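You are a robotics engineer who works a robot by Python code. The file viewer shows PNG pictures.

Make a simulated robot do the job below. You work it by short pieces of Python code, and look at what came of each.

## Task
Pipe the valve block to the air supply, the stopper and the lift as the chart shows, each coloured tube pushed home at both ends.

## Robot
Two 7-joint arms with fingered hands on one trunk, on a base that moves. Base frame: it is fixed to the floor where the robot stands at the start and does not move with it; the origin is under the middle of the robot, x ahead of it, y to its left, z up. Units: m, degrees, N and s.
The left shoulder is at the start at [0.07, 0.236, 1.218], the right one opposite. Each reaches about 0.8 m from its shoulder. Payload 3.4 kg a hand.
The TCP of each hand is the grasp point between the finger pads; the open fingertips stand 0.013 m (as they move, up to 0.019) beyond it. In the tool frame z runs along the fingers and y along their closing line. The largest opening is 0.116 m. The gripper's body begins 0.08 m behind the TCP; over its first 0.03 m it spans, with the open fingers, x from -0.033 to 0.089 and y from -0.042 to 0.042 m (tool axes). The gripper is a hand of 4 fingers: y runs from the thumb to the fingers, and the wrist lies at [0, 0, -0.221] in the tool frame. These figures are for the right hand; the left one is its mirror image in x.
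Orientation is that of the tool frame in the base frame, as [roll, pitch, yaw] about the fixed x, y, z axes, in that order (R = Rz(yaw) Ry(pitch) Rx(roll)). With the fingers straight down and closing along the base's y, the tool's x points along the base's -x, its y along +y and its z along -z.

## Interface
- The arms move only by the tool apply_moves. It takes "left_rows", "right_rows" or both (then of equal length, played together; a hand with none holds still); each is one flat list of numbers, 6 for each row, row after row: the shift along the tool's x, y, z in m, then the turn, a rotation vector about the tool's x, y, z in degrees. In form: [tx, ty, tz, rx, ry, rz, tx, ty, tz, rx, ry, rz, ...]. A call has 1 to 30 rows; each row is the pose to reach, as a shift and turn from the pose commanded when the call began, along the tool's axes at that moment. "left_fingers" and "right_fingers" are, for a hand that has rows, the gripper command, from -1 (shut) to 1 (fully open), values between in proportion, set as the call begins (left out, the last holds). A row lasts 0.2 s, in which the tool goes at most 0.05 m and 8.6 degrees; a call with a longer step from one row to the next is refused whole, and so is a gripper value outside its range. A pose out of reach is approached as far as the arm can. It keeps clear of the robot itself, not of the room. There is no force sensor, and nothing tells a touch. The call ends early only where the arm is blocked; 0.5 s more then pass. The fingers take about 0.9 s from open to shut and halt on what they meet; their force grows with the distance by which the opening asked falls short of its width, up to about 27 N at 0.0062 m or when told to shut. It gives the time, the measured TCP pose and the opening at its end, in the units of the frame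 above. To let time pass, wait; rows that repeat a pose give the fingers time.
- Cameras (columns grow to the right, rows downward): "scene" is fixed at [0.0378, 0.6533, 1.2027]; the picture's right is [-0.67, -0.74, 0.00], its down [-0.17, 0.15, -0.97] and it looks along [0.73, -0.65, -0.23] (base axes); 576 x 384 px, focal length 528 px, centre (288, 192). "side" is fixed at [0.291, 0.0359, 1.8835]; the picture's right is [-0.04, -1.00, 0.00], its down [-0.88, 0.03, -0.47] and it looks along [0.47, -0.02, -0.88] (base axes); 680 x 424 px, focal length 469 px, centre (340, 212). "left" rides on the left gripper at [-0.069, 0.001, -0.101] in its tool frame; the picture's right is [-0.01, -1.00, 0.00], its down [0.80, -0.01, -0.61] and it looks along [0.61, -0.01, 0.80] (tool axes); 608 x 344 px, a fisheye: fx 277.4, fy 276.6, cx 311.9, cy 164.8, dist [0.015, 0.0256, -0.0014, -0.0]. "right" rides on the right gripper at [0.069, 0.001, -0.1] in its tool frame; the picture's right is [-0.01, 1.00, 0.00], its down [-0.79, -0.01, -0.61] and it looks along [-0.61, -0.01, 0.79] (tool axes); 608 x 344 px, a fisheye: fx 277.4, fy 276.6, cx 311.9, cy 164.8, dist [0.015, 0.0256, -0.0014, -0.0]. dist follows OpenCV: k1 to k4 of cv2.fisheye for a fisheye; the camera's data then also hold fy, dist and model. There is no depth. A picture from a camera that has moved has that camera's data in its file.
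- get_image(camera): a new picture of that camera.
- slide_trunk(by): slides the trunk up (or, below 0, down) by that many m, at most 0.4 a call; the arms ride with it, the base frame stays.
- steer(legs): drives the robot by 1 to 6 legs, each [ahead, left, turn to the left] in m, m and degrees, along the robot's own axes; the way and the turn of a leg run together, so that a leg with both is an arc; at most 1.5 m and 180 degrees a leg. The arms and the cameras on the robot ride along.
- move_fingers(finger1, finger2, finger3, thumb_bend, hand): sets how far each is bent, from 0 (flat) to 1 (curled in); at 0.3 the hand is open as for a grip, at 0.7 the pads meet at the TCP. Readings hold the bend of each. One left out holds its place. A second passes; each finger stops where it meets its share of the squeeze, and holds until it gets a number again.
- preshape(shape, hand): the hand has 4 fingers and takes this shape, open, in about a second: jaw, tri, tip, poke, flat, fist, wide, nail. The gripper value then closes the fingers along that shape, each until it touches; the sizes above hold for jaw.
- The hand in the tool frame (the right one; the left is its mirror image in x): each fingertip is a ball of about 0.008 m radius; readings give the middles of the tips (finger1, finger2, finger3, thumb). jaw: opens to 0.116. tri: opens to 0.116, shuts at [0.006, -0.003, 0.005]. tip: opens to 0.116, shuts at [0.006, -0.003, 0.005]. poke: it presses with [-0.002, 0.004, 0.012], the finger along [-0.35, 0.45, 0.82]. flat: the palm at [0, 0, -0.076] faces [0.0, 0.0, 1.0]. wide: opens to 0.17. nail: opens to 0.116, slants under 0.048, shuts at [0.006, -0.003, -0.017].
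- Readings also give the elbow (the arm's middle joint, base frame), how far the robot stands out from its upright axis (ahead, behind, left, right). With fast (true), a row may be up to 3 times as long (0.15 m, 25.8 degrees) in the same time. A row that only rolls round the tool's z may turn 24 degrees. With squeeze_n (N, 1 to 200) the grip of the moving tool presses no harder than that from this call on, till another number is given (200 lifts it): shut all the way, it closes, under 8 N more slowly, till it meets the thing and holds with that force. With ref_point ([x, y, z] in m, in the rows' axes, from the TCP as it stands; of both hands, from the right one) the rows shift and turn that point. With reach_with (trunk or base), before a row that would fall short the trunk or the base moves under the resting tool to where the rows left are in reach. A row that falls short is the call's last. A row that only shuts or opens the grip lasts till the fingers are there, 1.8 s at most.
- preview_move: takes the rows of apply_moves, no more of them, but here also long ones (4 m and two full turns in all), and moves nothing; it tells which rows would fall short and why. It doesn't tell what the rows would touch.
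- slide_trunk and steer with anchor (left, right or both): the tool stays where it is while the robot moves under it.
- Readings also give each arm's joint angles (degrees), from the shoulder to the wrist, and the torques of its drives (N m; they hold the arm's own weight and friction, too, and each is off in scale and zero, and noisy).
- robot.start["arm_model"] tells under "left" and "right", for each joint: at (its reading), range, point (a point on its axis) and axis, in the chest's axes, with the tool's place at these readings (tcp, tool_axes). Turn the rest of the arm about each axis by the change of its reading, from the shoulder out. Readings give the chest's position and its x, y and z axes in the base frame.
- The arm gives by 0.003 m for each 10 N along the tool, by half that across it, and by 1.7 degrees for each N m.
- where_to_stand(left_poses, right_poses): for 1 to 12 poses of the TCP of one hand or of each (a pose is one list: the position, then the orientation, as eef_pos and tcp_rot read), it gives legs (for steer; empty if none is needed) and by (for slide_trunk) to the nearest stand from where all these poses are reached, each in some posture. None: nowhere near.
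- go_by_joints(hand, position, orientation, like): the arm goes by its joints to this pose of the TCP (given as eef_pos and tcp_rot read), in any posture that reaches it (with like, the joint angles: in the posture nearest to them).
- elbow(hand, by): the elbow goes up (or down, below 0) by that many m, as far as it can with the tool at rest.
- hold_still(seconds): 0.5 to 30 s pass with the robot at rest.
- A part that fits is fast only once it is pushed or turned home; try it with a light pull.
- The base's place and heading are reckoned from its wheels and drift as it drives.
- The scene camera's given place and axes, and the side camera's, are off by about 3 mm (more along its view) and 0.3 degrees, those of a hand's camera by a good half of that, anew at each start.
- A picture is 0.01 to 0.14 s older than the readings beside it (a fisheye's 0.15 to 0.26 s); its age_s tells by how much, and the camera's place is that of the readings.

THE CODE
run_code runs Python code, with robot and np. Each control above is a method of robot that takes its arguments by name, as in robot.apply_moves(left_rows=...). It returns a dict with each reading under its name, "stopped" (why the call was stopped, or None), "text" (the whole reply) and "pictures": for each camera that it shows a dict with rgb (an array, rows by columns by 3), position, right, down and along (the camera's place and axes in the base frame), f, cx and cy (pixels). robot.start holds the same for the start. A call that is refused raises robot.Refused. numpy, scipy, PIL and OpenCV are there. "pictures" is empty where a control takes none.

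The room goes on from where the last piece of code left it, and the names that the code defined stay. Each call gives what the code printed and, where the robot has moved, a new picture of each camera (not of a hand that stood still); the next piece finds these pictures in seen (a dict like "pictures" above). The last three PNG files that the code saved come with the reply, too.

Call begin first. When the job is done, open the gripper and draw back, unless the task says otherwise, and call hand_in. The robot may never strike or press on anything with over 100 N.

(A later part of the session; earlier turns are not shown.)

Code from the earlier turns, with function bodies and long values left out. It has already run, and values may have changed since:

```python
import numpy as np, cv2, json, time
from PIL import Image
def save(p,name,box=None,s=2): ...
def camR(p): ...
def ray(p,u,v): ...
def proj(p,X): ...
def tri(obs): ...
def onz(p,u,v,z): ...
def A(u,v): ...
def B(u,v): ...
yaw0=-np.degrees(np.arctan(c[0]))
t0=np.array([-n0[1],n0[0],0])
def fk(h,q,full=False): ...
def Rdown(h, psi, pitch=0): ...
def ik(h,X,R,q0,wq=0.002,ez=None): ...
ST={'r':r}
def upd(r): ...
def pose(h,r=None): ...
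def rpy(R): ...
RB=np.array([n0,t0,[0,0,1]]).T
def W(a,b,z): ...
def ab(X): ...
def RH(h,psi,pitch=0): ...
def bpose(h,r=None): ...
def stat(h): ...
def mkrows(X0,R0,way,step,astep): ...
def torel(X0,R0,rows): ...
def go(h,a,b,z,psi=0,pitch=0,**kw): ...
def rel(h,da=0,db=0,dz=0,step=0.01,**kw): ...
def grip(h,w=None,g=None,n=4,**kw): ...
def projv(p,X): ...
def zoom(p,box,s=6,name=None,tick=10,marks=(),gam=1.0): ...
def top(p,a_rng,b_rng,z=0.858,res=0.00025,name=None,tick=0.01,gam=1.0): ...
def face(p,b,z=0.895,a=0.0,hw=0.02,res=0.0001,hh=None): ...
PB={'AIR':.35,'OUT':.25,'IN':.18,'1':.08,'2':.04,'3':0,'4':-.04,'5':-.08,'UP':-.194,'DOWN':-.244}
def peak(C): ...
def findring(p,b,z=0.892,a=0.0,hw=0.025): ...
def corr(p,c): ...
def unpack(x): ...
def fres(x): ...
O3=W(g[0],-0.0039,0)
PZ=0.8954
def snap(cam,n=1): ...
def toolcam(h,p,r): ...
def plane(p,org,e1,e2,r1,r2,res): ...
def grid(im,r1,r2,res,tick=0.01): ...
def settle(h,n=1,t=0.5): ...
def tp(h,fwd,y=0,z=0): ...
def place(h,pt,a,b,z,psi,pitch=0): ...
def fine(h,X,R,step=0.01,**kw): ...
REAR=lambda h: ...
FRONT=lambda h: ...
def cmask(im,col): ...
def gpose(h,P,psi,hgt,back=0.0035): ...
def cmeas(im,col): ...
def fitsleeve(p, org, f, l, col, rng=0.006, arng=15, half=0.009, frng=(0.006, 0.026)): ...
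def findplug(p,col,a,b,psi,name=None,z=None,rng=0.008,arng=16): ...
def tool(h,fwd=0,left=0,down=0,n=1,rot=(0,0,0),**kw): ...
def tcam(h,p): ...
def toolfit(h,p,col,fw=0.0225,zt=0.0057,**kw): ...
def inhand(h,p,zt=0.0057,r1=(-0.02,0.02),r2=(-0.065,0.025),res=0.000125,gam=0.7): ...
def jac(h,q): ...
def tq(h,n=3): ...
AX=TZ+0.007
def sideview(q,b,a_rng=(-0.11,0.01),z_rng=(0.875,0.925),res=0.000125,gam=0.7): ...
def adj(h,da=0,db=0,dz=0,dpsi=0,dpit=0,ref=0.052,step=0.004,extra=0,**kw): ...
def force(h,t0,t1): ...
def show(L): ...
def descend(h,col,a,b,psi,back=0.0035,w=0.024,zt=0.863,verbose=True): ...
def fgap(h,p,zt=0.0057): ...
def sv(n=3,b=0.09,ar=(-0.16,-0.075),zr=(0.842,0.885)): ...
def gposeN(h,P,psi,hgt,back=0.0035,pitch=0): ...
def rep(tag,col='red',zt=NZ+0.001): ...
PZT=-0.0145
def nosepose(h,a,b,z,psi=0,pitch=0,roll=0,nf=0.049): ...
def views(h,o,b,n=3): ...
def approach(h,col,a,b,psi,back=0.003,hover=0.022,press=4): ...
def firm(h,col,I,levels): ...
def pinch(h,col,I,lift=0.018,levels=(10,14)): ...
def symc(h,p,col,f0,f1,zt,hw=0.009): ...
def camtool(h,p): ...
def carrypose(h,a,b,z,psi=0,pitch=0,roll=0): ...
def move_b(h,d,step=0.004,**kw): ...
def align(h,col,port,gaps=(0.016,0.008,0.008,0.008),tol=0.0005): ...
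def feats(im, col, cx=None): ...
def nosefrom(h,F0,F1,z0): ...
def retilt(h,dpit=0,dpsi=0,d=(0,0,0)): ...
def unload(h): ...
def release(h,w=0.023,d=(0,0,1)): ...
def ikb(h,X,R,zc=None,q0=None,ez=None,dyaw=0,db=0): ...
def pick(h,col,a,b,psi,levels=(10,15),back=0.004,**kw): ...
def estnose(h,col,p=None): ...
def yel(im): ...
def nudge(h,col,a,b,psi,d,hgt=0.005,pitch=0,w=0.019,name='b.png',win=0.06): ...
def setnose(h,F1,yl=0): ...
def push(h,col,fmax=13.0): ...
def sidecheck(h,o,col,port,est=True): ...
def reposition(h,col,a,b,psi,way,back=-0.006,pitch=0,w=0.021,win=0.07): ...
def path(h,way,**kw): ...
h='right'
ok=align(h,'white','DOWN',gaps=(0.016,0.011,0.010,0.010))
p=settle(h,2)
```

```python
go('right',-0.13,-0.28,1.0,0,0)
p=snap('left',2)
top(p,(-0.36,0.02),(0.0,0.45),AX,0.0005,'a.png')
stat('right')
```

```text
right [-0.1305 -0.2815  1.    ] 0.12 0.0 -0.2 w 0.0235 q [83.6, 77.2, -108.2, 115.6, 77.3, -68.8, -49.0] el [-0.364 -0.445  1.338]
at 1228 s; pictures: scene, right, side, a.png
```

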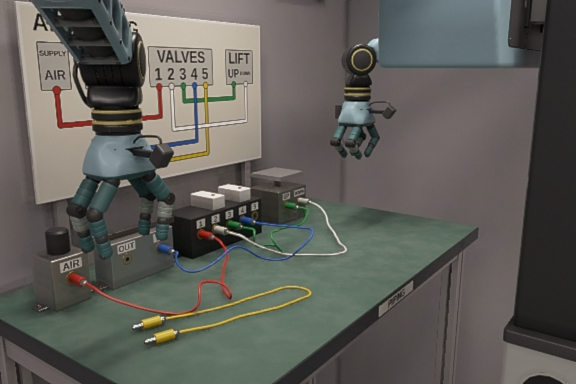

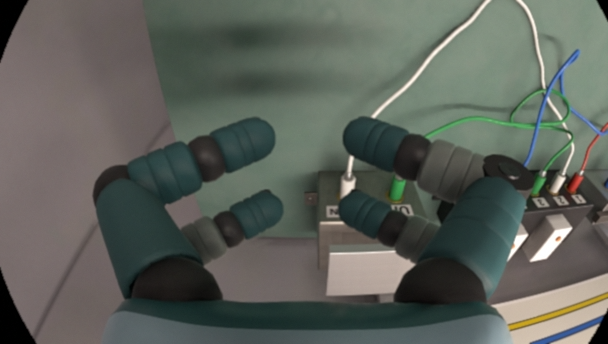

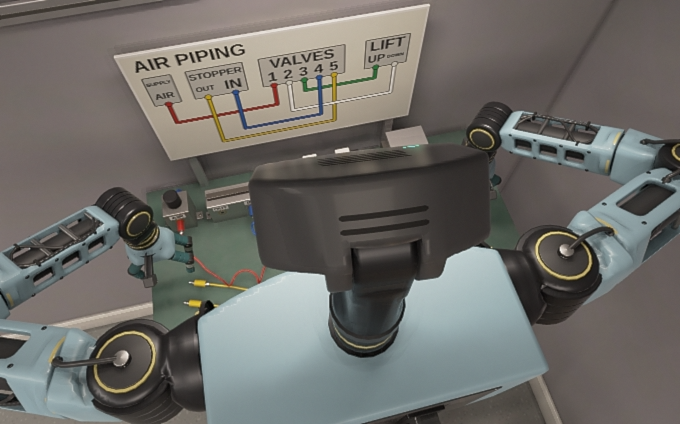

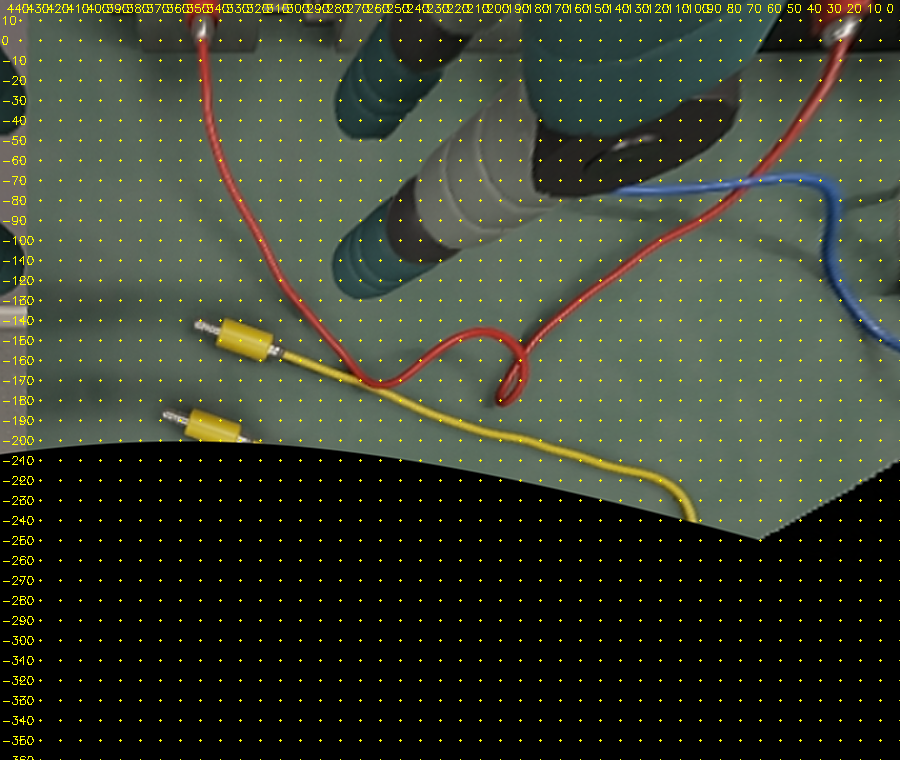

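```python
h='left'
print(ST['r']['chest position'], [ (j['range']) for j in robot.start['arm_model']['left']['joints']] if 'joints' in robot.start['arm_model']['left'] else robot.start['arm_model']['left'].keys())
for zc in (1.358,1.28,1.24):
    print('zc',zc)
    for (a,b,psi,pit) in [(-0.193,0.343,71,0),(-0.255,0.325,75,0),(-0.148,0.327,71,22),(-0.2,0.335,71,22),(-0.2,0.335,71,0),(-0.24,0.25,71,0)]:
        X,R=gposeN(h,(a,b),psi,0.0,0.0,pit); print((a,b,psi,pit),ikb(h,X,R,zc))
```

```text
[0.3648, -0.0031, 1.3565] dict_keys(['at', 'range', 'point', 'axis', 'slides', 'tcp', 'tool_axes'])
zc 1.358
(-0.193, 0.343, 71, 0) (array([  56.,   61., -109.,  108.,   53.,  -52.,   43.]), np.float64(0.0), np.float64(0.0), array([-0.325,  0.516,  1.265]))
(-0.255, 0.325, 75, 0) (array([  49.,   65., -109.,  117.,   41.,  -54.,   58.]), np.float64(0.0), np.float64(0.0), array([-0.346,  0.524,  1.259]))
(-0.148, 0.327, 71, 22) (array([  62.,   58., -110.,   90.,  101.,  -42.,    1.]), np.float64(0.0), np.float64(0.0), array([-0.306,  0.507,  1.27 ]))
(-0.2, 0.335, 71, 22) (array([  62.,   65., -115.,  100.,   95.,  -37.,    5.]), np.float64(0.0), np.float64(0.0), array([-0.332,  0.526,  1.283]))
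(-0.2, 0.335, 71, 0) (array([  55.,   61., -109.,  109.,   51.,  -53.,   46.]), np.float64(0.0), np.float64(0.0), array([-0.325,  0.515,  1.262]))
(-0.24, 0.25, 71, 0) (array([  47.,   51., -104.,  114.,   40.,  -63.,   60.]), np.float64(0.0), np.float64(0.0), array([-0.312,  0.485,  1.221]))
zc 1.28
(-0.193, 0.343, 71, 0) (array([  69.,   70., -112.,  122.,   59.,  -60.,   42.]), np.float64(0.0), np.float64(0.0), array([-0.342,  0.537,  1.228]))
(-0.255, 0.325, 75, 0) (array([  64.,   74., -114.,  132.,   47.,  -62.,   56.]), np.float64(0.0), np.float64(0.0), array([-0.362,  0.544,  1.225]))
(-0.148, 0.327, 71, 22) (array([  74.,   67., -112.,  104.,   99.,  -50.,    8.]), np.float64(0.0), np.float64(0.0), array([-0.327,  0.531,  1.233]))
(-0.2, 0.335, 71, 22) (array([  74.,   76., -117.,  114.,   93.,  -47.,   11.]), np.float64(0.0), np.float64(0.0), array([-0.363,  0.548,  1.243]))
(-0.2, 0.335, 71, 0) (array([  68.,   70., -112.,  123.,   57.,  -61.,   45.]), np.float64(0.0), np.float64(0.0), array([-0.341,  0.537,  1.226]))
(-0.24, 0.25, 71, 0) (array([  58.,   58., -106.,  129.,   48.,  -70.,   63.]), np.float64(0.0), np.float64(0.0), array([-0.308,  0.505,  1.184]))
zc 1.24
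(-0.193, 0.343, 71, 0) (array([  76.,   74., -113.,  128.,   63.,  -65.,   41.]), np.float64(0.0), np.float64(0.0), array([-0.355,  0.545,  1.205]))
(-0.255, 0.325, 75, 0) (array([  72.,   78., -116.,  139.,   52.,  -66.,   54.]), np.float64(0.0), np.float64(0.0), array([-0.376,  0.552,  1.203]))
(-0.148, 0.327, 71, 22) (array([  79.,   72., -112.,  110.,   99.,  -55.,   10.]), np.float64(0.0), np.float64(0.0), array([-0.34 ,  0.54 ,  1.209]))
(-0.2, 0.335, 71, 22) (array([  80.,   81., -116.,  120.,   94.,  -53.,   12.]), np.float64(0.0), np.float64(0.0), array([-0.382,  0.555,  1.215]))
(-0.2, 0.335, 71, 0) (array([  75.,   74., -113.,  129.,   61.,  -65.,   43.]), np.float64(0.0), np.float64(0.0), array([-0.353,  0.544,  1.203]))
(-0.24, 0.25, 71, 0) (array([  65.,   60., -107.,  135.,   53.,  -74.,   63.]), np.float64(0.0), np.float64(0.0), array([-0.307,  0.513,  1.165]))
at 1228 s; pictures: none, as the robot has not moved
```

```python
print(robot.start['arm_model']['left']['range'])
upd(robot.preshape(shape='nail',hand='left')); grip(h,w=0.03)
path(h,[gposeN(h,(-0.193,0.343),71,0.07,0.0,0)],step=0.02,astep=6)
p=settle(h,2); top(p,(-0.27,-0.09),(0.2,0.42),AX,0.0003,'a.png',0.02)
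print(findplug(p,'yellow',-0.193,0.343,71))
stat(h)
```

```text
[[-66.0, 170.0], [-23.0, 147.0], [-147.0, 147.0], [2.0, 144.0], [-164.0, 164.0], [-115.0, 115.0], [-172.0, 172.0]]
(array([-0.1956,  0.3417,  0.858 ]), 71.0, np.float64(0.014))
left [-0.1987  0.3252  0.9104] 71.32 0.0 0.2 w 0.0296 q [67.1, 69.5, -112.0, 120.3, 57.3, -58.8, 43.2] el [-0.34   0.534  1.303]
at 1236 s; pictures: scene, left, side, a.png
```

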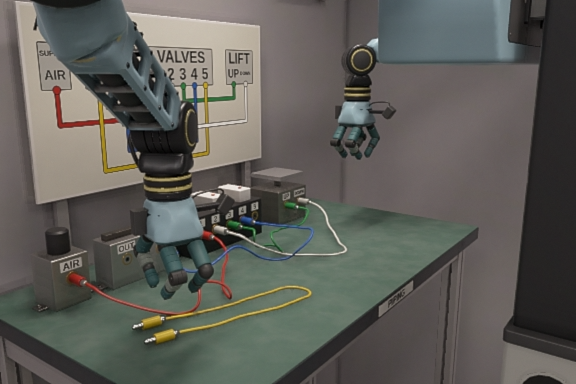

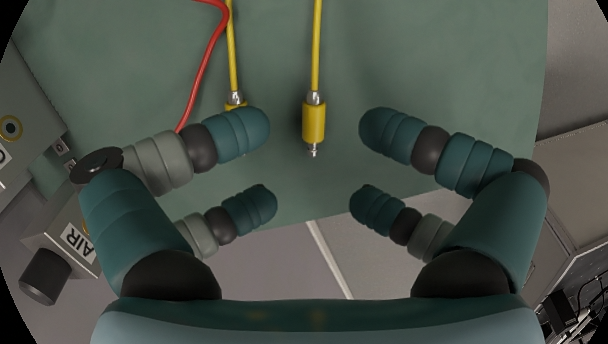

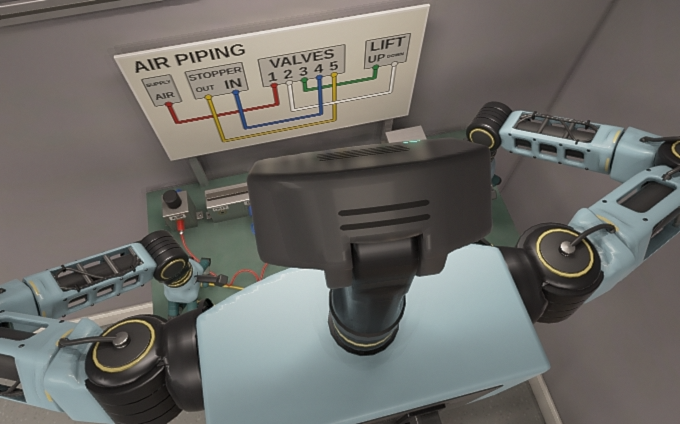

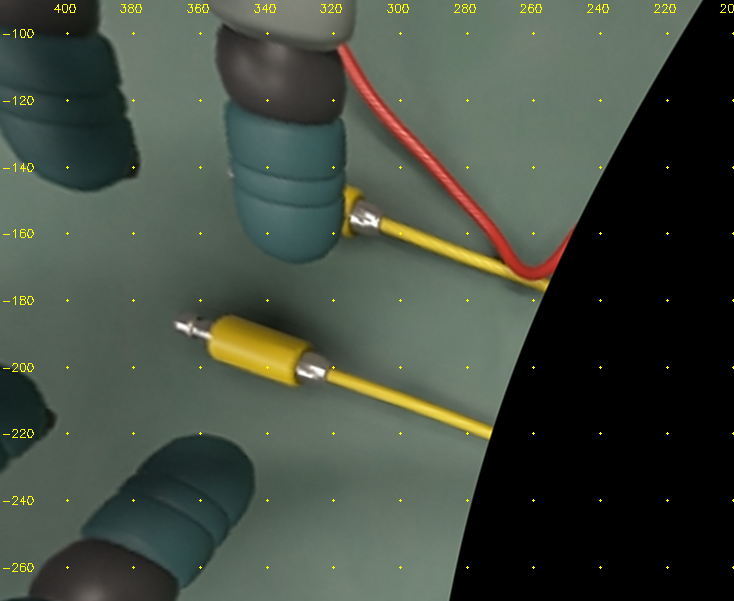

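```python
p=reposition(h,'yellow',-0.1956,0.3417,71,[(-0.228,0.348,79),(-0.26,0.35,87)],back=0.0,w=0.020)
stat(h)
```

```text
(array([-0.1961,  0.3428,  0.858 ]), 70.27, np.float64(0.0136))
down [ 0.8  0.3 -3.4] -0.0004
left [-0.2587  0.3304  0.891 ] 87.02 -0.2 0.1 w 0.0496 q [62.3, 74.7, -116.5, 127.1, 45.7, -56.1, 65.5] el [-0.37   0.546  1.3  ]
at 1262 s; pictures: scene, left, side, a.png, b.png
```

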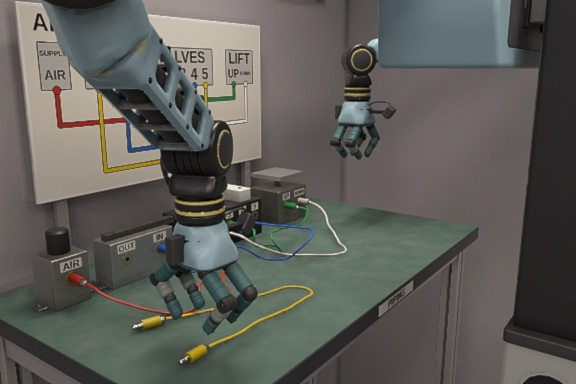

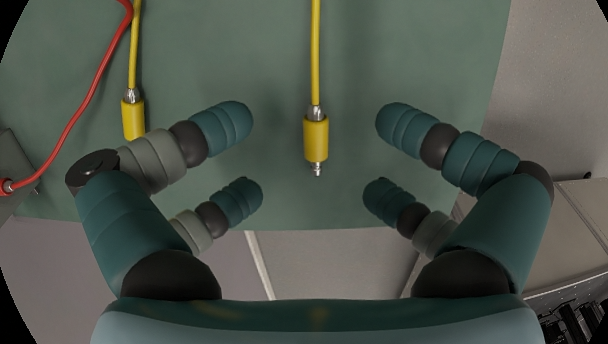

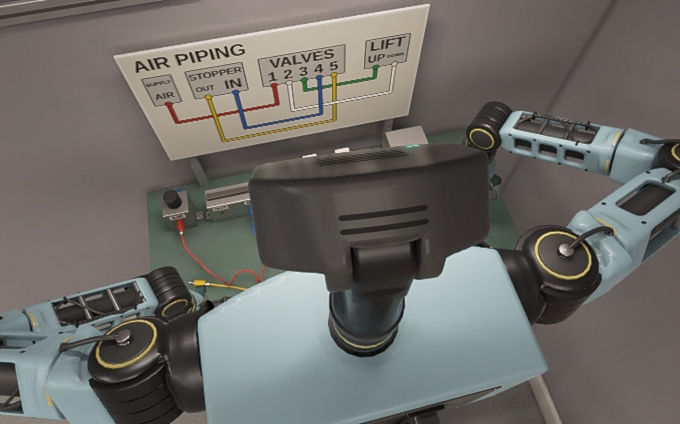

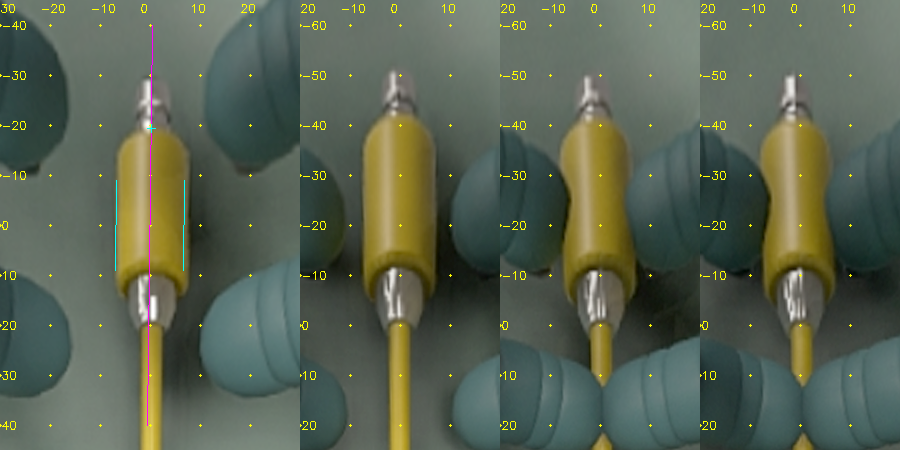

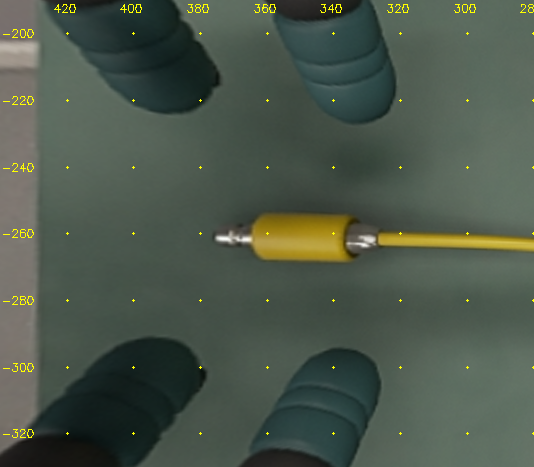

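```python
p=reposition(h,'yellow',-0.149,0.3275,71,[(-0.172,0.333,77),(-0.198,0.336,84)],back=0.0,pitch=22,w=0.020)
stat(h)
```

```text
(array([-0.1502,  0.3272,  0.858 ]), 71.0, np.float64(0.014))
down [ 0.5 -1.1 -3.1] 0.0002
left [-0.2008  0.3169  0.8925] 84.12 0.4 0.3 w 0.0497 q [68.2, 66.1, -115.4, 118.3, 56.5, -56.6, 58.5] el [-0.328  0.529  1.295]
at 1290 s; pictures: scene, left, side, a.png, b.png
```

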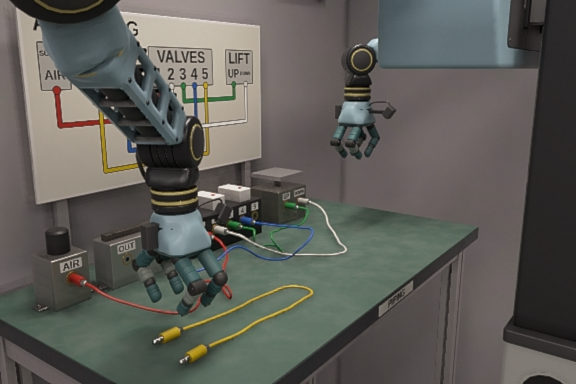

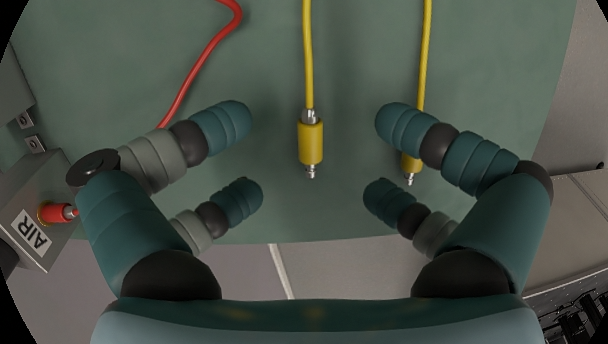

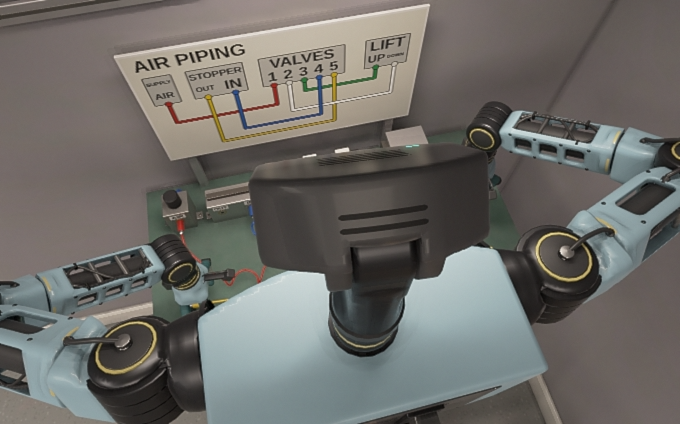

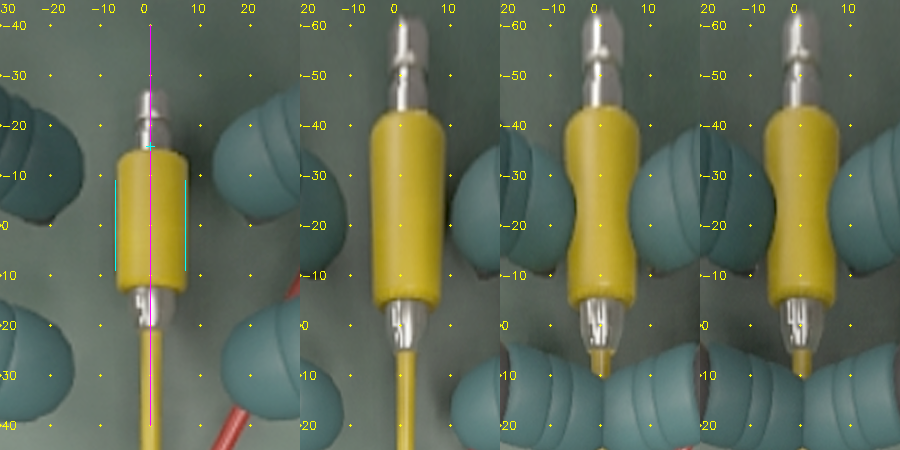

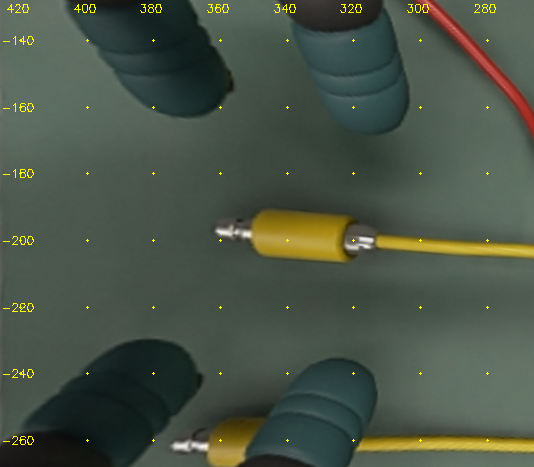

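```python
grip(h,w=0.022)
I=pick(h,'yellow',-0.1985,0.335,85,levels=(10,16),back=0.0035); I0=I[0]
stat(h)
for zc in (1.356,1.28,1.195):
    print('zc',zc); q=None
    for x in [(-0.19,0.35,0.93,85,0,0),(-0.17,0.27,0.98,65,0,0),(-0.14,0.17,1.0,40,0,0),(-0.10,0.07,1.0,15,0,4),(-0.07,-0.02,0.98,0,-2.5,8),(-0.05,-0.085,0.95,0,-2.5,12),(-0.03,-0.08,PZ,0,-2.5,12),(0.02,-0.08,PZ,0,-2.5,12)]:
        o=ikb(h,*carrypose(h,*x),zc,q0=q); q=o[0]; print(x,o)
```

```text
hover (array([-0.1981,  0.3335,  0.858 ]), 85.0, np.float64(0.0136))
low (array([-0.1993,  0.334 ,  0.858 ]), 85.0, np.float64(0.0132)) [ 0.0234 -0.0008 -0.0112] 0.8467
down [ 0.6 -0.1 -5.5] [37.58, 0.0, 0.0, 14.0] [-0.2004  0.3113  0.8415]
F0 [46.6 16.2  5.6]
lift 36.57 [-6.3, 5.6]
firm 10 37.11 [-5.9, 5.6] [-0.0171, -0.0182, -0.0175, -0.0159]
firm 16 37.11 [-5.6, 5.4] [-0.0179, -0.0182, -0.0182, -0.0182]
F [45.9 16.5  5.7] nose fwd 49.4 left 0.7 z -16.1 pitch 1.3 [-16.3 -17.  -16.9]
left [-0.203   0.3123  0.8562] 84.92 0.1 0.1 w 0.0 q [63.4, 60.9, -116.1, 111.7, 53.0, -52.2, 61.9] el [-0.314  0.514  1.278]
zc 1.356
(-0.19, 0.35, 0.93, 85, 0, 0) (array([  70.,   65., -113.,  121.,   58.,  -61.,   61.]), np.float64(0.0), np.float64(0.0), array([-0.32 ,  0.526,  1.298]))
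(-0.17, 0.27, 0.98, 65, 0, 0) (array([  76.,   54., -110.,  126.,   63.,  -70.,   53.]), np.float64(0.0), np.float64(0.0), array([-0.273,  0.494,  1.301]))
(-0.14, 0.17, 1.0, 40, 0, 0) (array([  78.,   35., -107.,  119.,   69.,  -74.,   38.]), np.float64(0.0), np.float64(0.0), array([-0.216,  0.425,  1.299]))
(-0.1, 0.07, 1.0, 15, 0, 4) (array([  78.,   15., -105.,  100.,   75.,  -78.,   14.]), np.float64(0.0), np.float64(0.0), array([-0.183,  0.331,  1.294]))
(-0.07, -0.02, 0.98, 0, -2.5, 8) (array([  75.,   -6., -106.,   74.,   76.,  -80.,   -6.]), np.float64(0.0), np.float64(0.0), array([-0.189,  0.233,  1.28 ]))
(-0.05, -0.085, 0.95, 0, -2.5, 12) (array([ 58., -23., -90.,  43.,  54., -87., -20.]), np.float64(0.0125), np.float64(1.7), array([-0.242,  0.156,  1.23 ]))
(-0.03, -0.08, 0.8954, 0, -2.5, 12) (array([ 54., -23., -90.,  36.,  50., -78., -24.]), np.float64(0.0267), np.float64(3.6), array([-0.254,  0.156,  1.213]))
(0.02, -0.08, 0.8954, 0, -2.5, 12) (array([ 57., -23., -90.,  30.,  53., -74., -30.]), np.float64(0.0443), np.float64(5.9), array([-0.246,  0.156,  1.224]))
zc 1.28
(-0.19, 0.35, 0.93, 85, 0, 0) (array([  77.,   72., -108.,  131.,   66.,  -71.,   58.]), np.float64(0.0), np.float64(0.0), array([-0.344,  0.541,  1.247]))
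(-0.17, 0.27, 0.98, 65, 0, 0) (array([  83.,   58., -103.,  134.,   74.,  -79.,   52.]), np.float64(0.0), np.float64(0.0), array([-0.283,  0.507,  1.253]))
(-0.14, 0.17, 1.0, 40, 0, 0) (array([  85.,   38., -100.,  125.,   79.,  -82.,   38.]), np.float64(0.0), np.float64(0.0), array([-0.216,  0.436,  1.255]))
(-0.1, 0.07, 1.0, 15, 0, 4) (array([ 85.,  17., -99., 106.,  83., -85.,  14.]), np.float64(0.0), np.float64(0.0), array([-0.179,  0.341,  1.254]))
(-0.07, -0.02, 0.98, 0, -2.5, 8) (array([  84.,   -3., -101.,   81.,   82.,  -86.,   -4.]), np.float64(0.0), np.float64(0.0), array([-0.178,  0.245,  1.244]))
(-0.05, -0.085, 0.95, 0, -2.5, 12) (array([ 69., -23., -90.,  49.,  64., -94., -17.]), np.float64(0.0027), np.float64(0.4), array([-0.223,  0.156,  1.193]))
(-0.03, -0.08, 0.8954, 0, -2.5, 12) (array([ 62., -23., -90.,  42.,  58., -87., -22.]), np.float64(0.0119), np.float64(1.7), array([-0.234,  0.156,  1.169]))
(0.02, -0.08, 0.8954, 0, -2.5, 12) (array([ 65., -23., -90.,  35.,  60., -83., -28.]), np.float64(0.0282), np.float64(3.9), array([-0.229,  0.156,  1.18 ]))
zc 1.195
(-0.19, 0.35, 0.93, 85, 0, 0) (array([ 85.,  78., -99., 138.,  79., -82.,  56.]), np.float64(0.0), np.float64(0.0), array([-0.362,  0.55 ,  1.184]))
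(-0.17, 0.27, 0.98, 65, 0, 0) (array([ 91.,  61., -93., 137.,  89., -88.,  52.]), np.float64(0.0), np.float64(0.0), array([-0.289,  0.513,  1.196]))
(-0.14, 0.17, 1.0, 40, 0, 0) (array([ 93.,  39., -90., 127.,  92., -90.,  38.]), np.float64(0.0), np.float64(0.0), array([-0.218,  0.44 ,  1.206]))
(-0.1, 0.07, 1.0, 15, 0, 4) (array([ 93.,  18., -91., 107.,  93., -93.,  15.]), np.float64(0.0), np.float64(0.0), array([-0.179,  0.346,  1.208]))
(-0.07, -0.02, 0.98, 0, -2.5, 8) (array([ 92.,  -2., -95.,  85.,  90., -93.,  -4.]), np.float64(0.0), np.float64(0.0), array([-0.175,  0.252,  1.203]))
(-0.05, -0.085, 0.95, 0, -2.5, 12) (array([ 89., -22., -98.,  55.,  88., -94., -13.]), np.float64(0.0), np.float64(0.0), array([-0.205,  0.159,  1.185]))
(-0.03, -0.08, 0.8954, 0, -2.5, 12) (array([ 74., -23., -90.,  47.,  69., -95., -20.]), np.float64(0.0023), np.float64(0.3), array([-0.216,  0.156,  1.13 ]))
(0.02, -0.08, 0.8954, 0, -2.5, 12) (array([ 76., -23., -90.,  39.,  70., -91., -27.]), np.float64(0.0176), np.float64(2.5), array([-0.214,  0.156,  1.137]))
at 1308 s; pictures: scene, left, side, a.png
```

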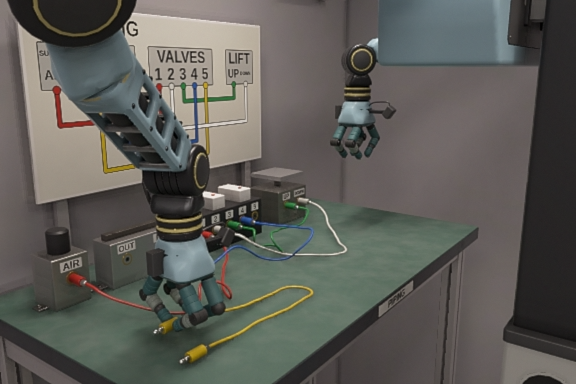

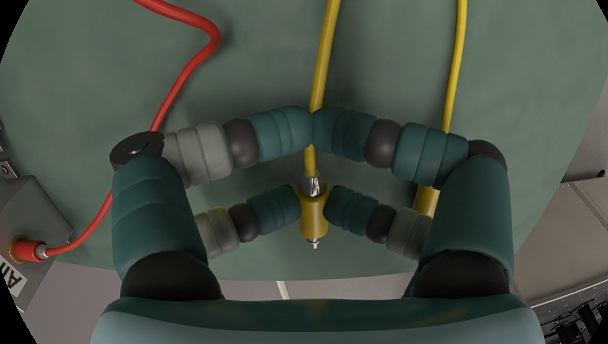

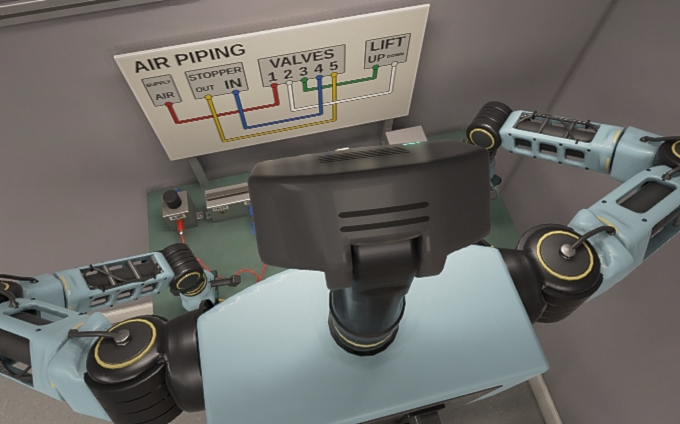

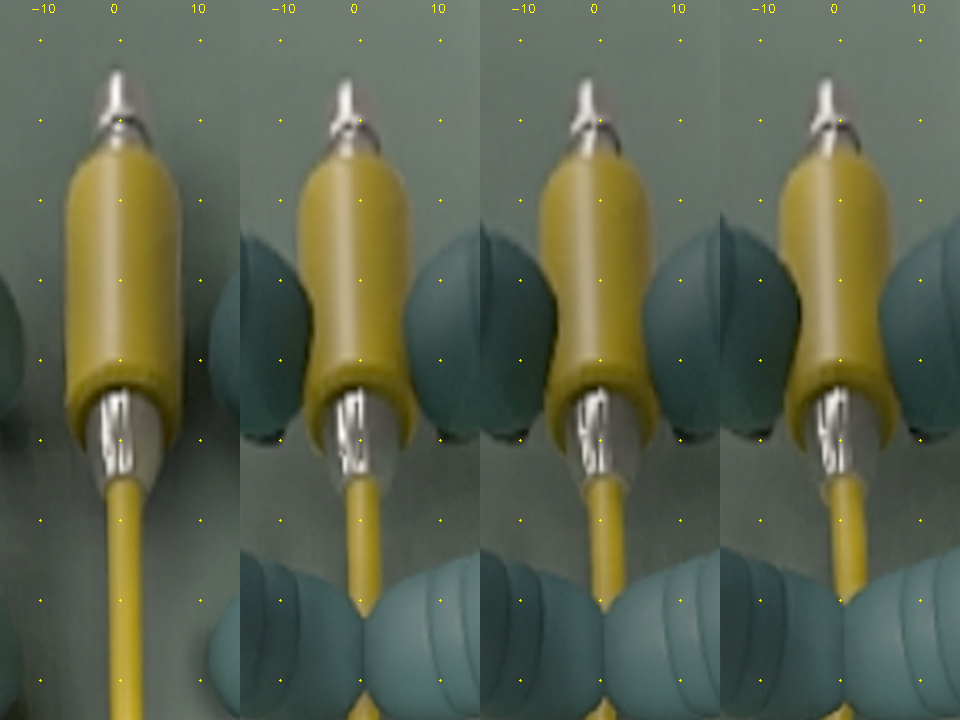

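```python
print(ST['r'].keys())
for zc in (1.24,1.195,1.15,1.10):
  for roll in (12,6):
    for x in [(-0.03,-0.08,PZ,0,-2.5,roll),(0.024,-0.08,PZ,0,-2.5,roll)]:
        X,R=carrypose(h,*x); out=[]
        for q0 in ([85,0,-100,80,85,-90,-5],[60,-10,-60,60,40,-90,-10],[90,-10,-130,50,110,-80,-10]):
            o=ikb(h,X,R,zc,q0=q0); out.append((o[1],o[0].tolist(),o[3].tolist()))
        print(zc,roll,x[0],min(out))
```

```text
dict_keys(['stopped', 'text', 't', 'left_eef_pos', 'left_tcp_rot', 'left_gripper_width', 'left_shape', 'left_bend', 'left_fingertips', 'left_joint angles', 'left_joint torques', 'left_elbow', 'right_eef_pos', 'right_tcp_rot', 'right_gripper_width', 'right_shape', 'right_bend', 'right_fingertips', 'right_joint angles', 'right_joint torques', 'right_elbow', 'trunk travel left (down, up)', 'robot x, y, heading', 'stands out', 'chest position', 'chest axes', 'pictures'])
1.24 12 -0.03 (np.float64(0.0065), [68.0, -23.0, -90.0, 45.0, 63.0, -91.0, -21.0], [-0.225, 0.156, 1.149])
1.24 12 0.024 (np.float64(0.0238), [70.0, -23.0, -90.0, 37.0, 65.0, -86.0, -28.0], [-0.221, 0.156, 1.159])
1.24 6 -0.03 (np.float64(0.0), [57.0, -22.0, -71.0, 49.0, 41.0, -95.0, -26.0], [-0.238, 0.163, 1.113])
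1.24 6 0.024 (np.float64(0.0124), [71.0, -23.0, -90.0, 35.0, 68.0, -82.0, -30.0], [-0.22, 0.156, 1.161])
1.195 12 -0.03 (np.float64(0.0023), [74.0, -23.0, -90.0, 47.0, 69.0, -95.0, -20.0], [-0.216, 0.156, 1.13])
1.195 12 0.024 (np.float64(0.019), [76.0, -23.0, -90.0, 39.0, 70.0, -90.0, -28.0], [-0.214, 0.156, 1.138])
1.195 6 -0.03 (np.float64(0.0), [60.0, -20.0, -69.0, 54.0, 44.0, -101.0, -24.0], [-0.228, 0.169, 1.081])
1.195 6 0.024 (np.float64(0.0075), [77.0, -23.0, -90.0, 37.0, 73.0, -86.0, -29.0], [-0.213, 0.156, 1.139])
1.15 12 -0.03 (np.float64(0.0), [77.0, -23.0, -84.0, 49.0, 68.0, -101.0, -20.0], [-0.212, 0.156, 1.1])
1.15 12 0.024 (np.float64(0.016), [82.0, -23.0, -90.0, 40.0, 75.0, -94.0, -27.0], [-0.209, 0.156, 1.118])
1.15 6 -0.03 (np.float64(0.0), [64.0, -20.0, -66.0, 58.0, 46.0, -107.0, -23.0], [-0.22, 0.169, 1.052])
1.15 6 0.024 (np.float64(0.0045), [83.0, -23.0, -90.0, 38.0, 78.0, -90.0, -29.0], [-0.209, 0.156, 1.12])
1.1 12 -0.03 (np.float64(0.0), [81.0, -23.0, -78.0, 51.0, 68.0, -107.0, -20.0], [-0.209, 0.156, 1.069])
1.1 12 0.024 (np.float64(0.0148), [89.0, -23.0, -90.0, 41.0, 82.0, -97.0, -27.0], [-0.207, 0.156, 1.097])
1.1 6 -0.03 (np.float64(0.0), [69.0, -21.0, -62.0, 59.0, 48.0, -112.0, -22.0], [-0.213, 0.166, 1.024])
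1.1 6 0.024 (np.float64(0.0033), [90.0, -23.0, -90.0, 39.0, 85.0, -93.0, -29.0], [-0.207, 0.156, 1.099])
at 1308 s; pictures: none, as the robot has not moved
```

```python
print(t0, RB, O3, yaw0, ST['r']['robot x, y, heading'], ST['r']['stands out'], ST['r']['chest axes'], ST['r']['trunk travel left (down, up)'])
for db in (-0.04,-0.07,-0.10):
  for zc in (1.28,1.22):
    q=[85,0,-100,80,85,-90,-5]
    for x in [(-0.03,-0.08,PZ,0,-2.5,12),(0.024,-0.08,PZ,0,-2.5,12)]:
        X,R=carrypose(h,*x); o=ikb(h,X,R,zc,q0=q,db=db); q=o[0]; print(db,zc,x[0],o)
for db in (-0.07,):
    for x in [gposeN(h,(-0.25,0.30),80,0.0),carrypose(h,0.02,0.25,PZ,0,-2.5)]:
        print(ikb(h,*x,1.28,db=db))
```

```text
[-0.2007  0.9797  0.    ] [[ 0.9797 -0.2007  0.    ]
 [ 0.2007  0.9797  0.    ]
 [ 0.      0.      1.    ]] [0.8803 0.0488 0.    ] 11.578563958416048 [0.3597, -0.0033, 11.6] [0.438, 0.263, 0.535, 0.564] [[0.9796, 0.2009, -0.002], [-0.2009, 0.9796, 0.0002], [0.002, 0.0002, 1.0]] [-0.864, 0.076]
-0.04 1.28 -0.03 (array([  73.,  -18., -108.,   49.,   79.,  -81.,  -18.]), np.float64(0.0), np.float64(0.0), array([-0.21 ,  0.136,  1.198]))
-0.04 1.28 0.024 (array([ 66., -23., -90.,  31.,  61., -83., -33.]), np.float64(0.0095), np.float64(1.3), array([-0.228,  0.116,  1.181]))
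-0.04 1.22 -0.03 (array([  80.,  -15., -103.,   58.,   82.,  -87.,  -15.]), np.float64(0.0), np.float64(0.0), array([-0.195,  0.153,  1.17 ]))
-0.04 1.22 0.024 (array([ 73., -23., -90.,  34.,  67., -90., -32.]), np.float64(0.0006), np.float64(0.1), array([-0.217,  0.116,  1.15 ]))
-0.07 1.28 -0.03 (array([  75.,  -11., -108.,   60.,   78.,  -81.,  -15.]), np.float64(0.0), np.float64(0.0), array([-0.195,  0.141,  1.202]))
-0.07 1.28 0.024 (array([  72.,  -19., -107.,   35.,   80.,  -79.,  -31.]), np.float64(0.0), np.float64(0.0), array([-0.213,  0.102,  1.196]))
-0.07 1.22 -0.03 (array([  81.,   -8., -104.,   68.,   81.,  -86.,  -13.]), np.float64(0.0), np.float64(0.0), array([-0.184,  0.156,  1.173]))
-0.07 1.22 0.024 (array([  80.,  -14., -103.,   48.,   82.,  -85.,  -26.]), np.float64(0.0), np.float64(0.0), array([-0.194,  0.126,  1.169]))
-0.1 1.28 -0.03 (array([  76.,   -4., -108.,   68.,   77.,  -80.,  -13.]), np.float64(0.0), np.float64(0.0), array([-0.187,  0.143,  1.206]))
-0.1 1.28 0.024 (array([  74.,  -10., -107.,   48.,   79.,  -79.,  -27.]), np.float64(0.0), np.float64(0.0), array([-0.195,  0.113,  1.201]))
-0.1 1.22 -0.03 (array([  82.,   -1., -104.,   75.,   81.,  -86.,  -12.]), np.float64(0.0), np.float64(0.0), array([-0.178,  0.157,  1.176]))
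-0.1 1.22 0.024 (array([  81.,   -6., -103.,   58.,   82.,  -85.,  -24.]), np.float64(0.0), np.float64(0.0), array([-0.183,  0.132,  1.173]))
(array([  67.,   81., -116.,  130.,   51.,  -58.,   52.]), np.float64(0.0), np.float64(0.0), array([-0.389,  0.485,  1.242]))
(array([  78.,   51., -106.,   90.,   80.,  -63.,  -47.]), np.float64(0.0), np.float64(0.0), array([-0.258,  0.413,  1.232]))
at 1308 s; pictures: none, as the robot has not moved
```

```python
move_b(h,(0,0,0.04),step=0.01)
pA=settle(h,2); qA=settle('right',2)
for nm in ('UP','5','OUT'):
    print(nm,findring(qA,PB[nm],PZ,0,0.019), findring(pA,PB[nm],PZ,0,0.019))
sA=snap('scene',2)
r=upd(robot.steer(legs=[[0,-0.09,0]],anchor='both')); print(r['stopped'],r['robot x, y, heading'],r['stands out'])
stat('left'); stat('right')
pB=settle(h,2); qB=settle('right',2)
for nm in ('UP','5','OUT'):
    print(nm,findring(qB,PB[nm],PZ,0,0.019), findring(pB,PB[nm],PZ,0,0.019))
A_=top(qA,(-0.1,0.03),(-0.3,0.1),PZ,0.0005,None,0.02); B_=top(qB,(-0.1,0.03),(-0.3,0.1),PZ,0.0005,None,0.02)
Image.fromarray(np.vstack([A_,B_])).save('a.png')
```

```text
UP (np.float64(-0.19394616513848306), np.float64(0.8969290696918965), np.float32(0.57058), array([394.9845, 196.8797])) None
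5 None None
OUT None None
None [0.3803, -0.0917, 11.4] [0.436, 0.263, 0.567, 0.538]
left [-0.2026  0.3146  0.8973] 85.02 0.2 0.1 w 0.0 q [67.2, 79.0, -113.5, 114.7, 62.2, -51.6, 41.4] el [-0.382  0.462  1.316]
right [-0.1304 -0.2805  0.9986] 0.12 0.1 -0.2 w 0.0235 q [83.0, 63.8, -108.5, 118.8, 74.6, -70.2, -31.8] el [-0.304 -0.509  1.33 ]
UP (np.float64(-0.19442444381564855), np.float64(0.8949901159986854), np.float32(0.56959474), array([393.2242, 196.7981])) None
5 None None
OUT None None
at 1321 s; pictures: scene, left, side, a.png
```

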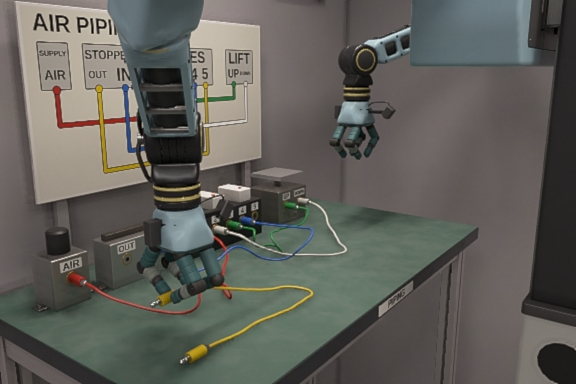

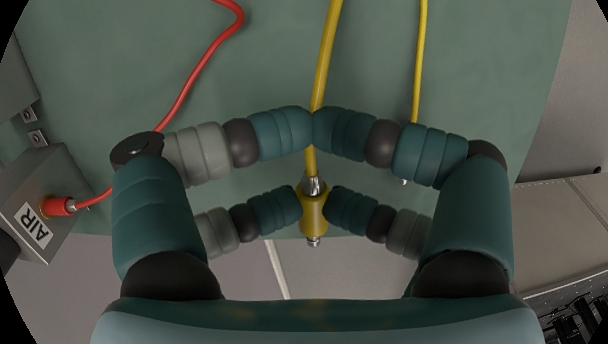

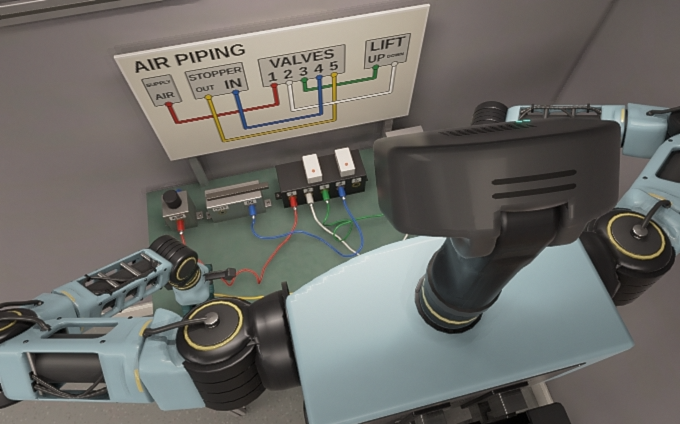

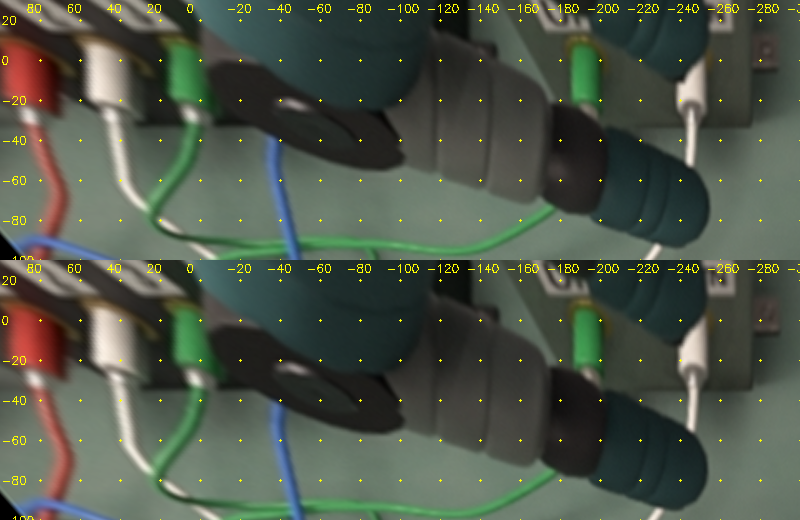

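```python
def shift(p1,p2,a,b,z,hw=0.025,res=0.0002):
    def T(p,hw):
        aa=np.arange(a+hw,a-hw-1e-9,-res); bb=np.arange(b+hw,b-hw-1e-9,-res); Bm,Am=np.meshgrid(bb,aa); X=O3+np.stack([Am,Bm,np.full_like(Am,z)],-1)@RB.T
        uv=projv(p,X).astype(np.float32); return cv2.remap(p['rgb'],uv[...,0],uv[...,1],cv2.INTER_CUBIC)
    t=T(p1,hw); im=T(p2,hw+0.008); C=cv2.matchTemplate(im,t,cv2.TM_CCOEFF_NORMED); j,i=np.unravel_index(C.argmax(),C.shape)
    return (0.008-j*res,0.008-i*res,C.max())
print('UP',shift(qA,qB,-0.012,-0.194,PZ,0.015)); print('1',shift(qA,qB,-0.015,0.06,PZ,0.025)); print('AIR',shift(pA,pB,-0.012,0.35,PZ,0.018)); print('red',shift(pA,pB,-0.16,0.27,AX,0.015))
```

```text
UP (np.float64(-0.0026), np.float64(-0.0010000000000000009), np.float32(0.98236954))
1 (np.float64(-0.002), np.float64(-0.0028000000000000004), np.float32(0.996967))
AIR (np.float64(0.0021999999999999997), np.float64(0.0004000000000000002), np.float32(0.99630255))
red (np.float64(0.0), np.float64(-0.0005999999999999998), np.float32(0.995389))
at 1321 s; pictures: none, as the robot has not moved
```

```python
r=upd(robot.slide_trunk(by=1.26-ST['r']['chest position'][2],anchor='both')); print(r['stopped'],r['chest position'],r['stands out'])
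path(h,[carrypose(h,*x) for x in [(-0.19,0.33,0.97,78,0,0),(-0.17,0.25,1.0,58,0,0),(-0.14,0.15,1.0,35,0,0),(-0.10,0.05,0.99,12,0,4)]],step=0.010,astep=4)
stat(h); p=estnose(h,'yellow')
```

```text
None [0.3835, -0.0892, 1.2616] [0.436, 0.263, 0.575, 0.546]
left [-0.1472  0.039   0.9729] 11.92 -0.8 4.0 w 0.0 q [86.3, 32.2, -98.4, 117.1, 82.0, -86.2, 7.6] el [-0.202  0.32   1.239]
F [42.4 15.1  4.5] nose fwd 49.4 left 0.8 z -13.2 pitch 3.3 [-13.8 -15.7 -15.5]
at 1336 s; pictures: scene, left, side
```

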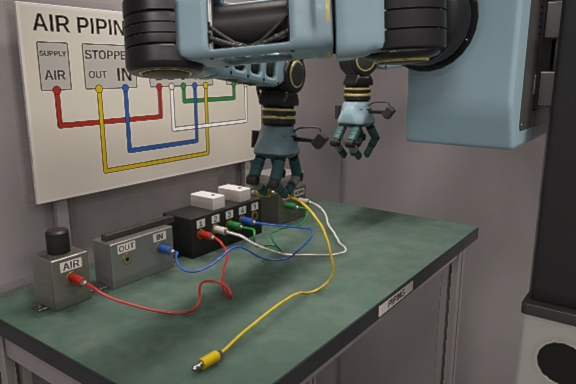

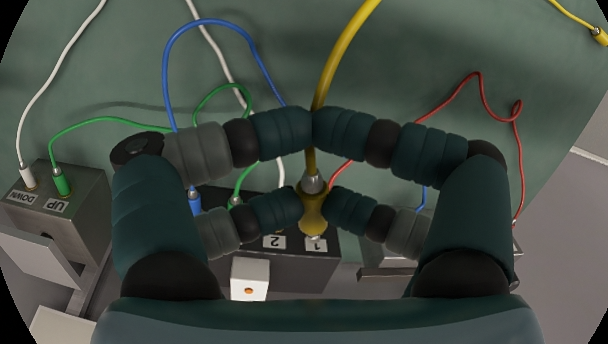

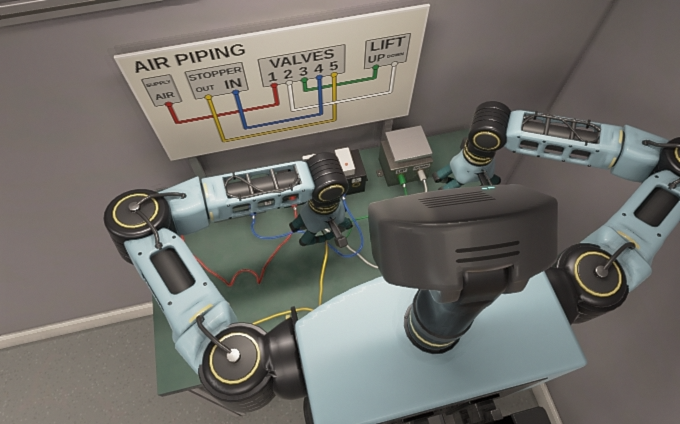

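```python
p=settle(h,3)
Image.fromarray(np.hstack([I[0],I[-1],inhand(h,p,PZT,gam=0.5)])).save('a.png'); print(ST['r']['left_fingertips'],ST['r']['left_bend'])
```

```text
[[-0.0193, 0.0071, -0.0179], [0.0196, 0.0109, -0.0192], [0.02, -0.0112, -0.0182], [-0.0189, -0.0046, -0.0182]] [0.76, 0.73, 0.74, 0.56]
at 1337 s; pictures: scene, side, a.png
```

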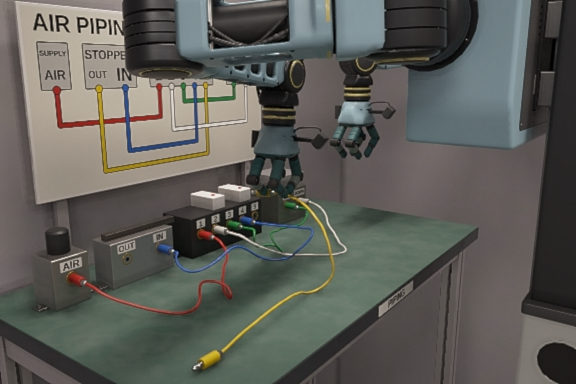

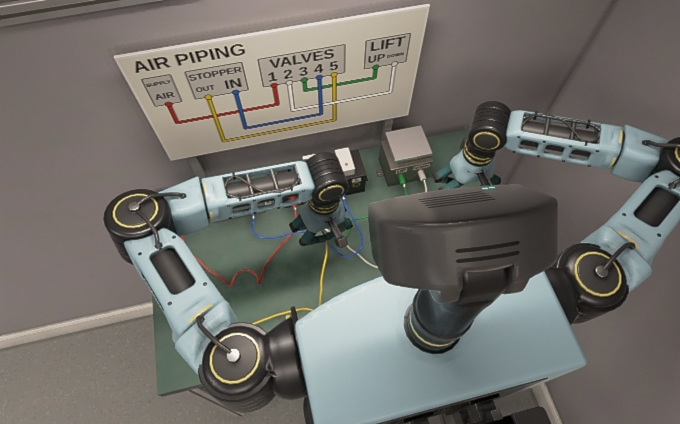

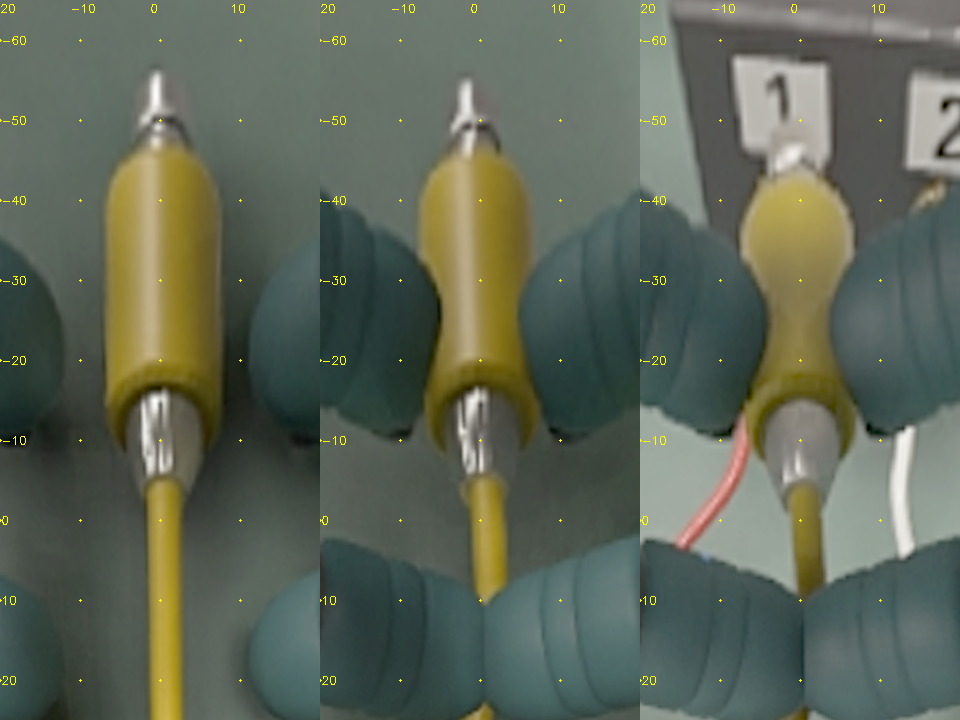

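```python
p=estnose(h,'yellow'); print([float(x) for x in fgap(h,p,PZT)])
path(h,[carrypose(h,*x) for x in [(-0.07,-0.04,0.975,0,-2.5,8),(-0.05,-0.088,0.945,0,-4,12),(-0.04,-0.088,0.91,0,-4,12)]],step=0.008,astep=3)
stat(h); p=estnose(h,'yellow'); print([float(x) for x in fgap(h,p,PZT)])
Image.fromarray(np.hstack([I[0],I[-1],inhand(h,p,PZT,gam=0.5)])).save('a.png')
```

```text
F [42.2 15.   4.5] nose fwd 49.4 left 0.5 z -13.1 pitch 3.4 [-13.7 -15.6 -15.5]
[-4.3, 3.8]
left [-0.0898 -0.0847  0.8932] -0.98 -3.9 11.77 w 0.0 q [77.9, -3.8, -103.8, 74.1, 75.4, -85.4, -8.9] el [-0.185  0.152  1.198]
F [41.8 14.5  4.1] nose fwd 49.4 left 0.9 z -12.8 pitch 3.3 [-13.3 -15.1 -15.1]
[-4.3, 3.6]
at 1343 s; pictures: scene, left, side, a.png
```

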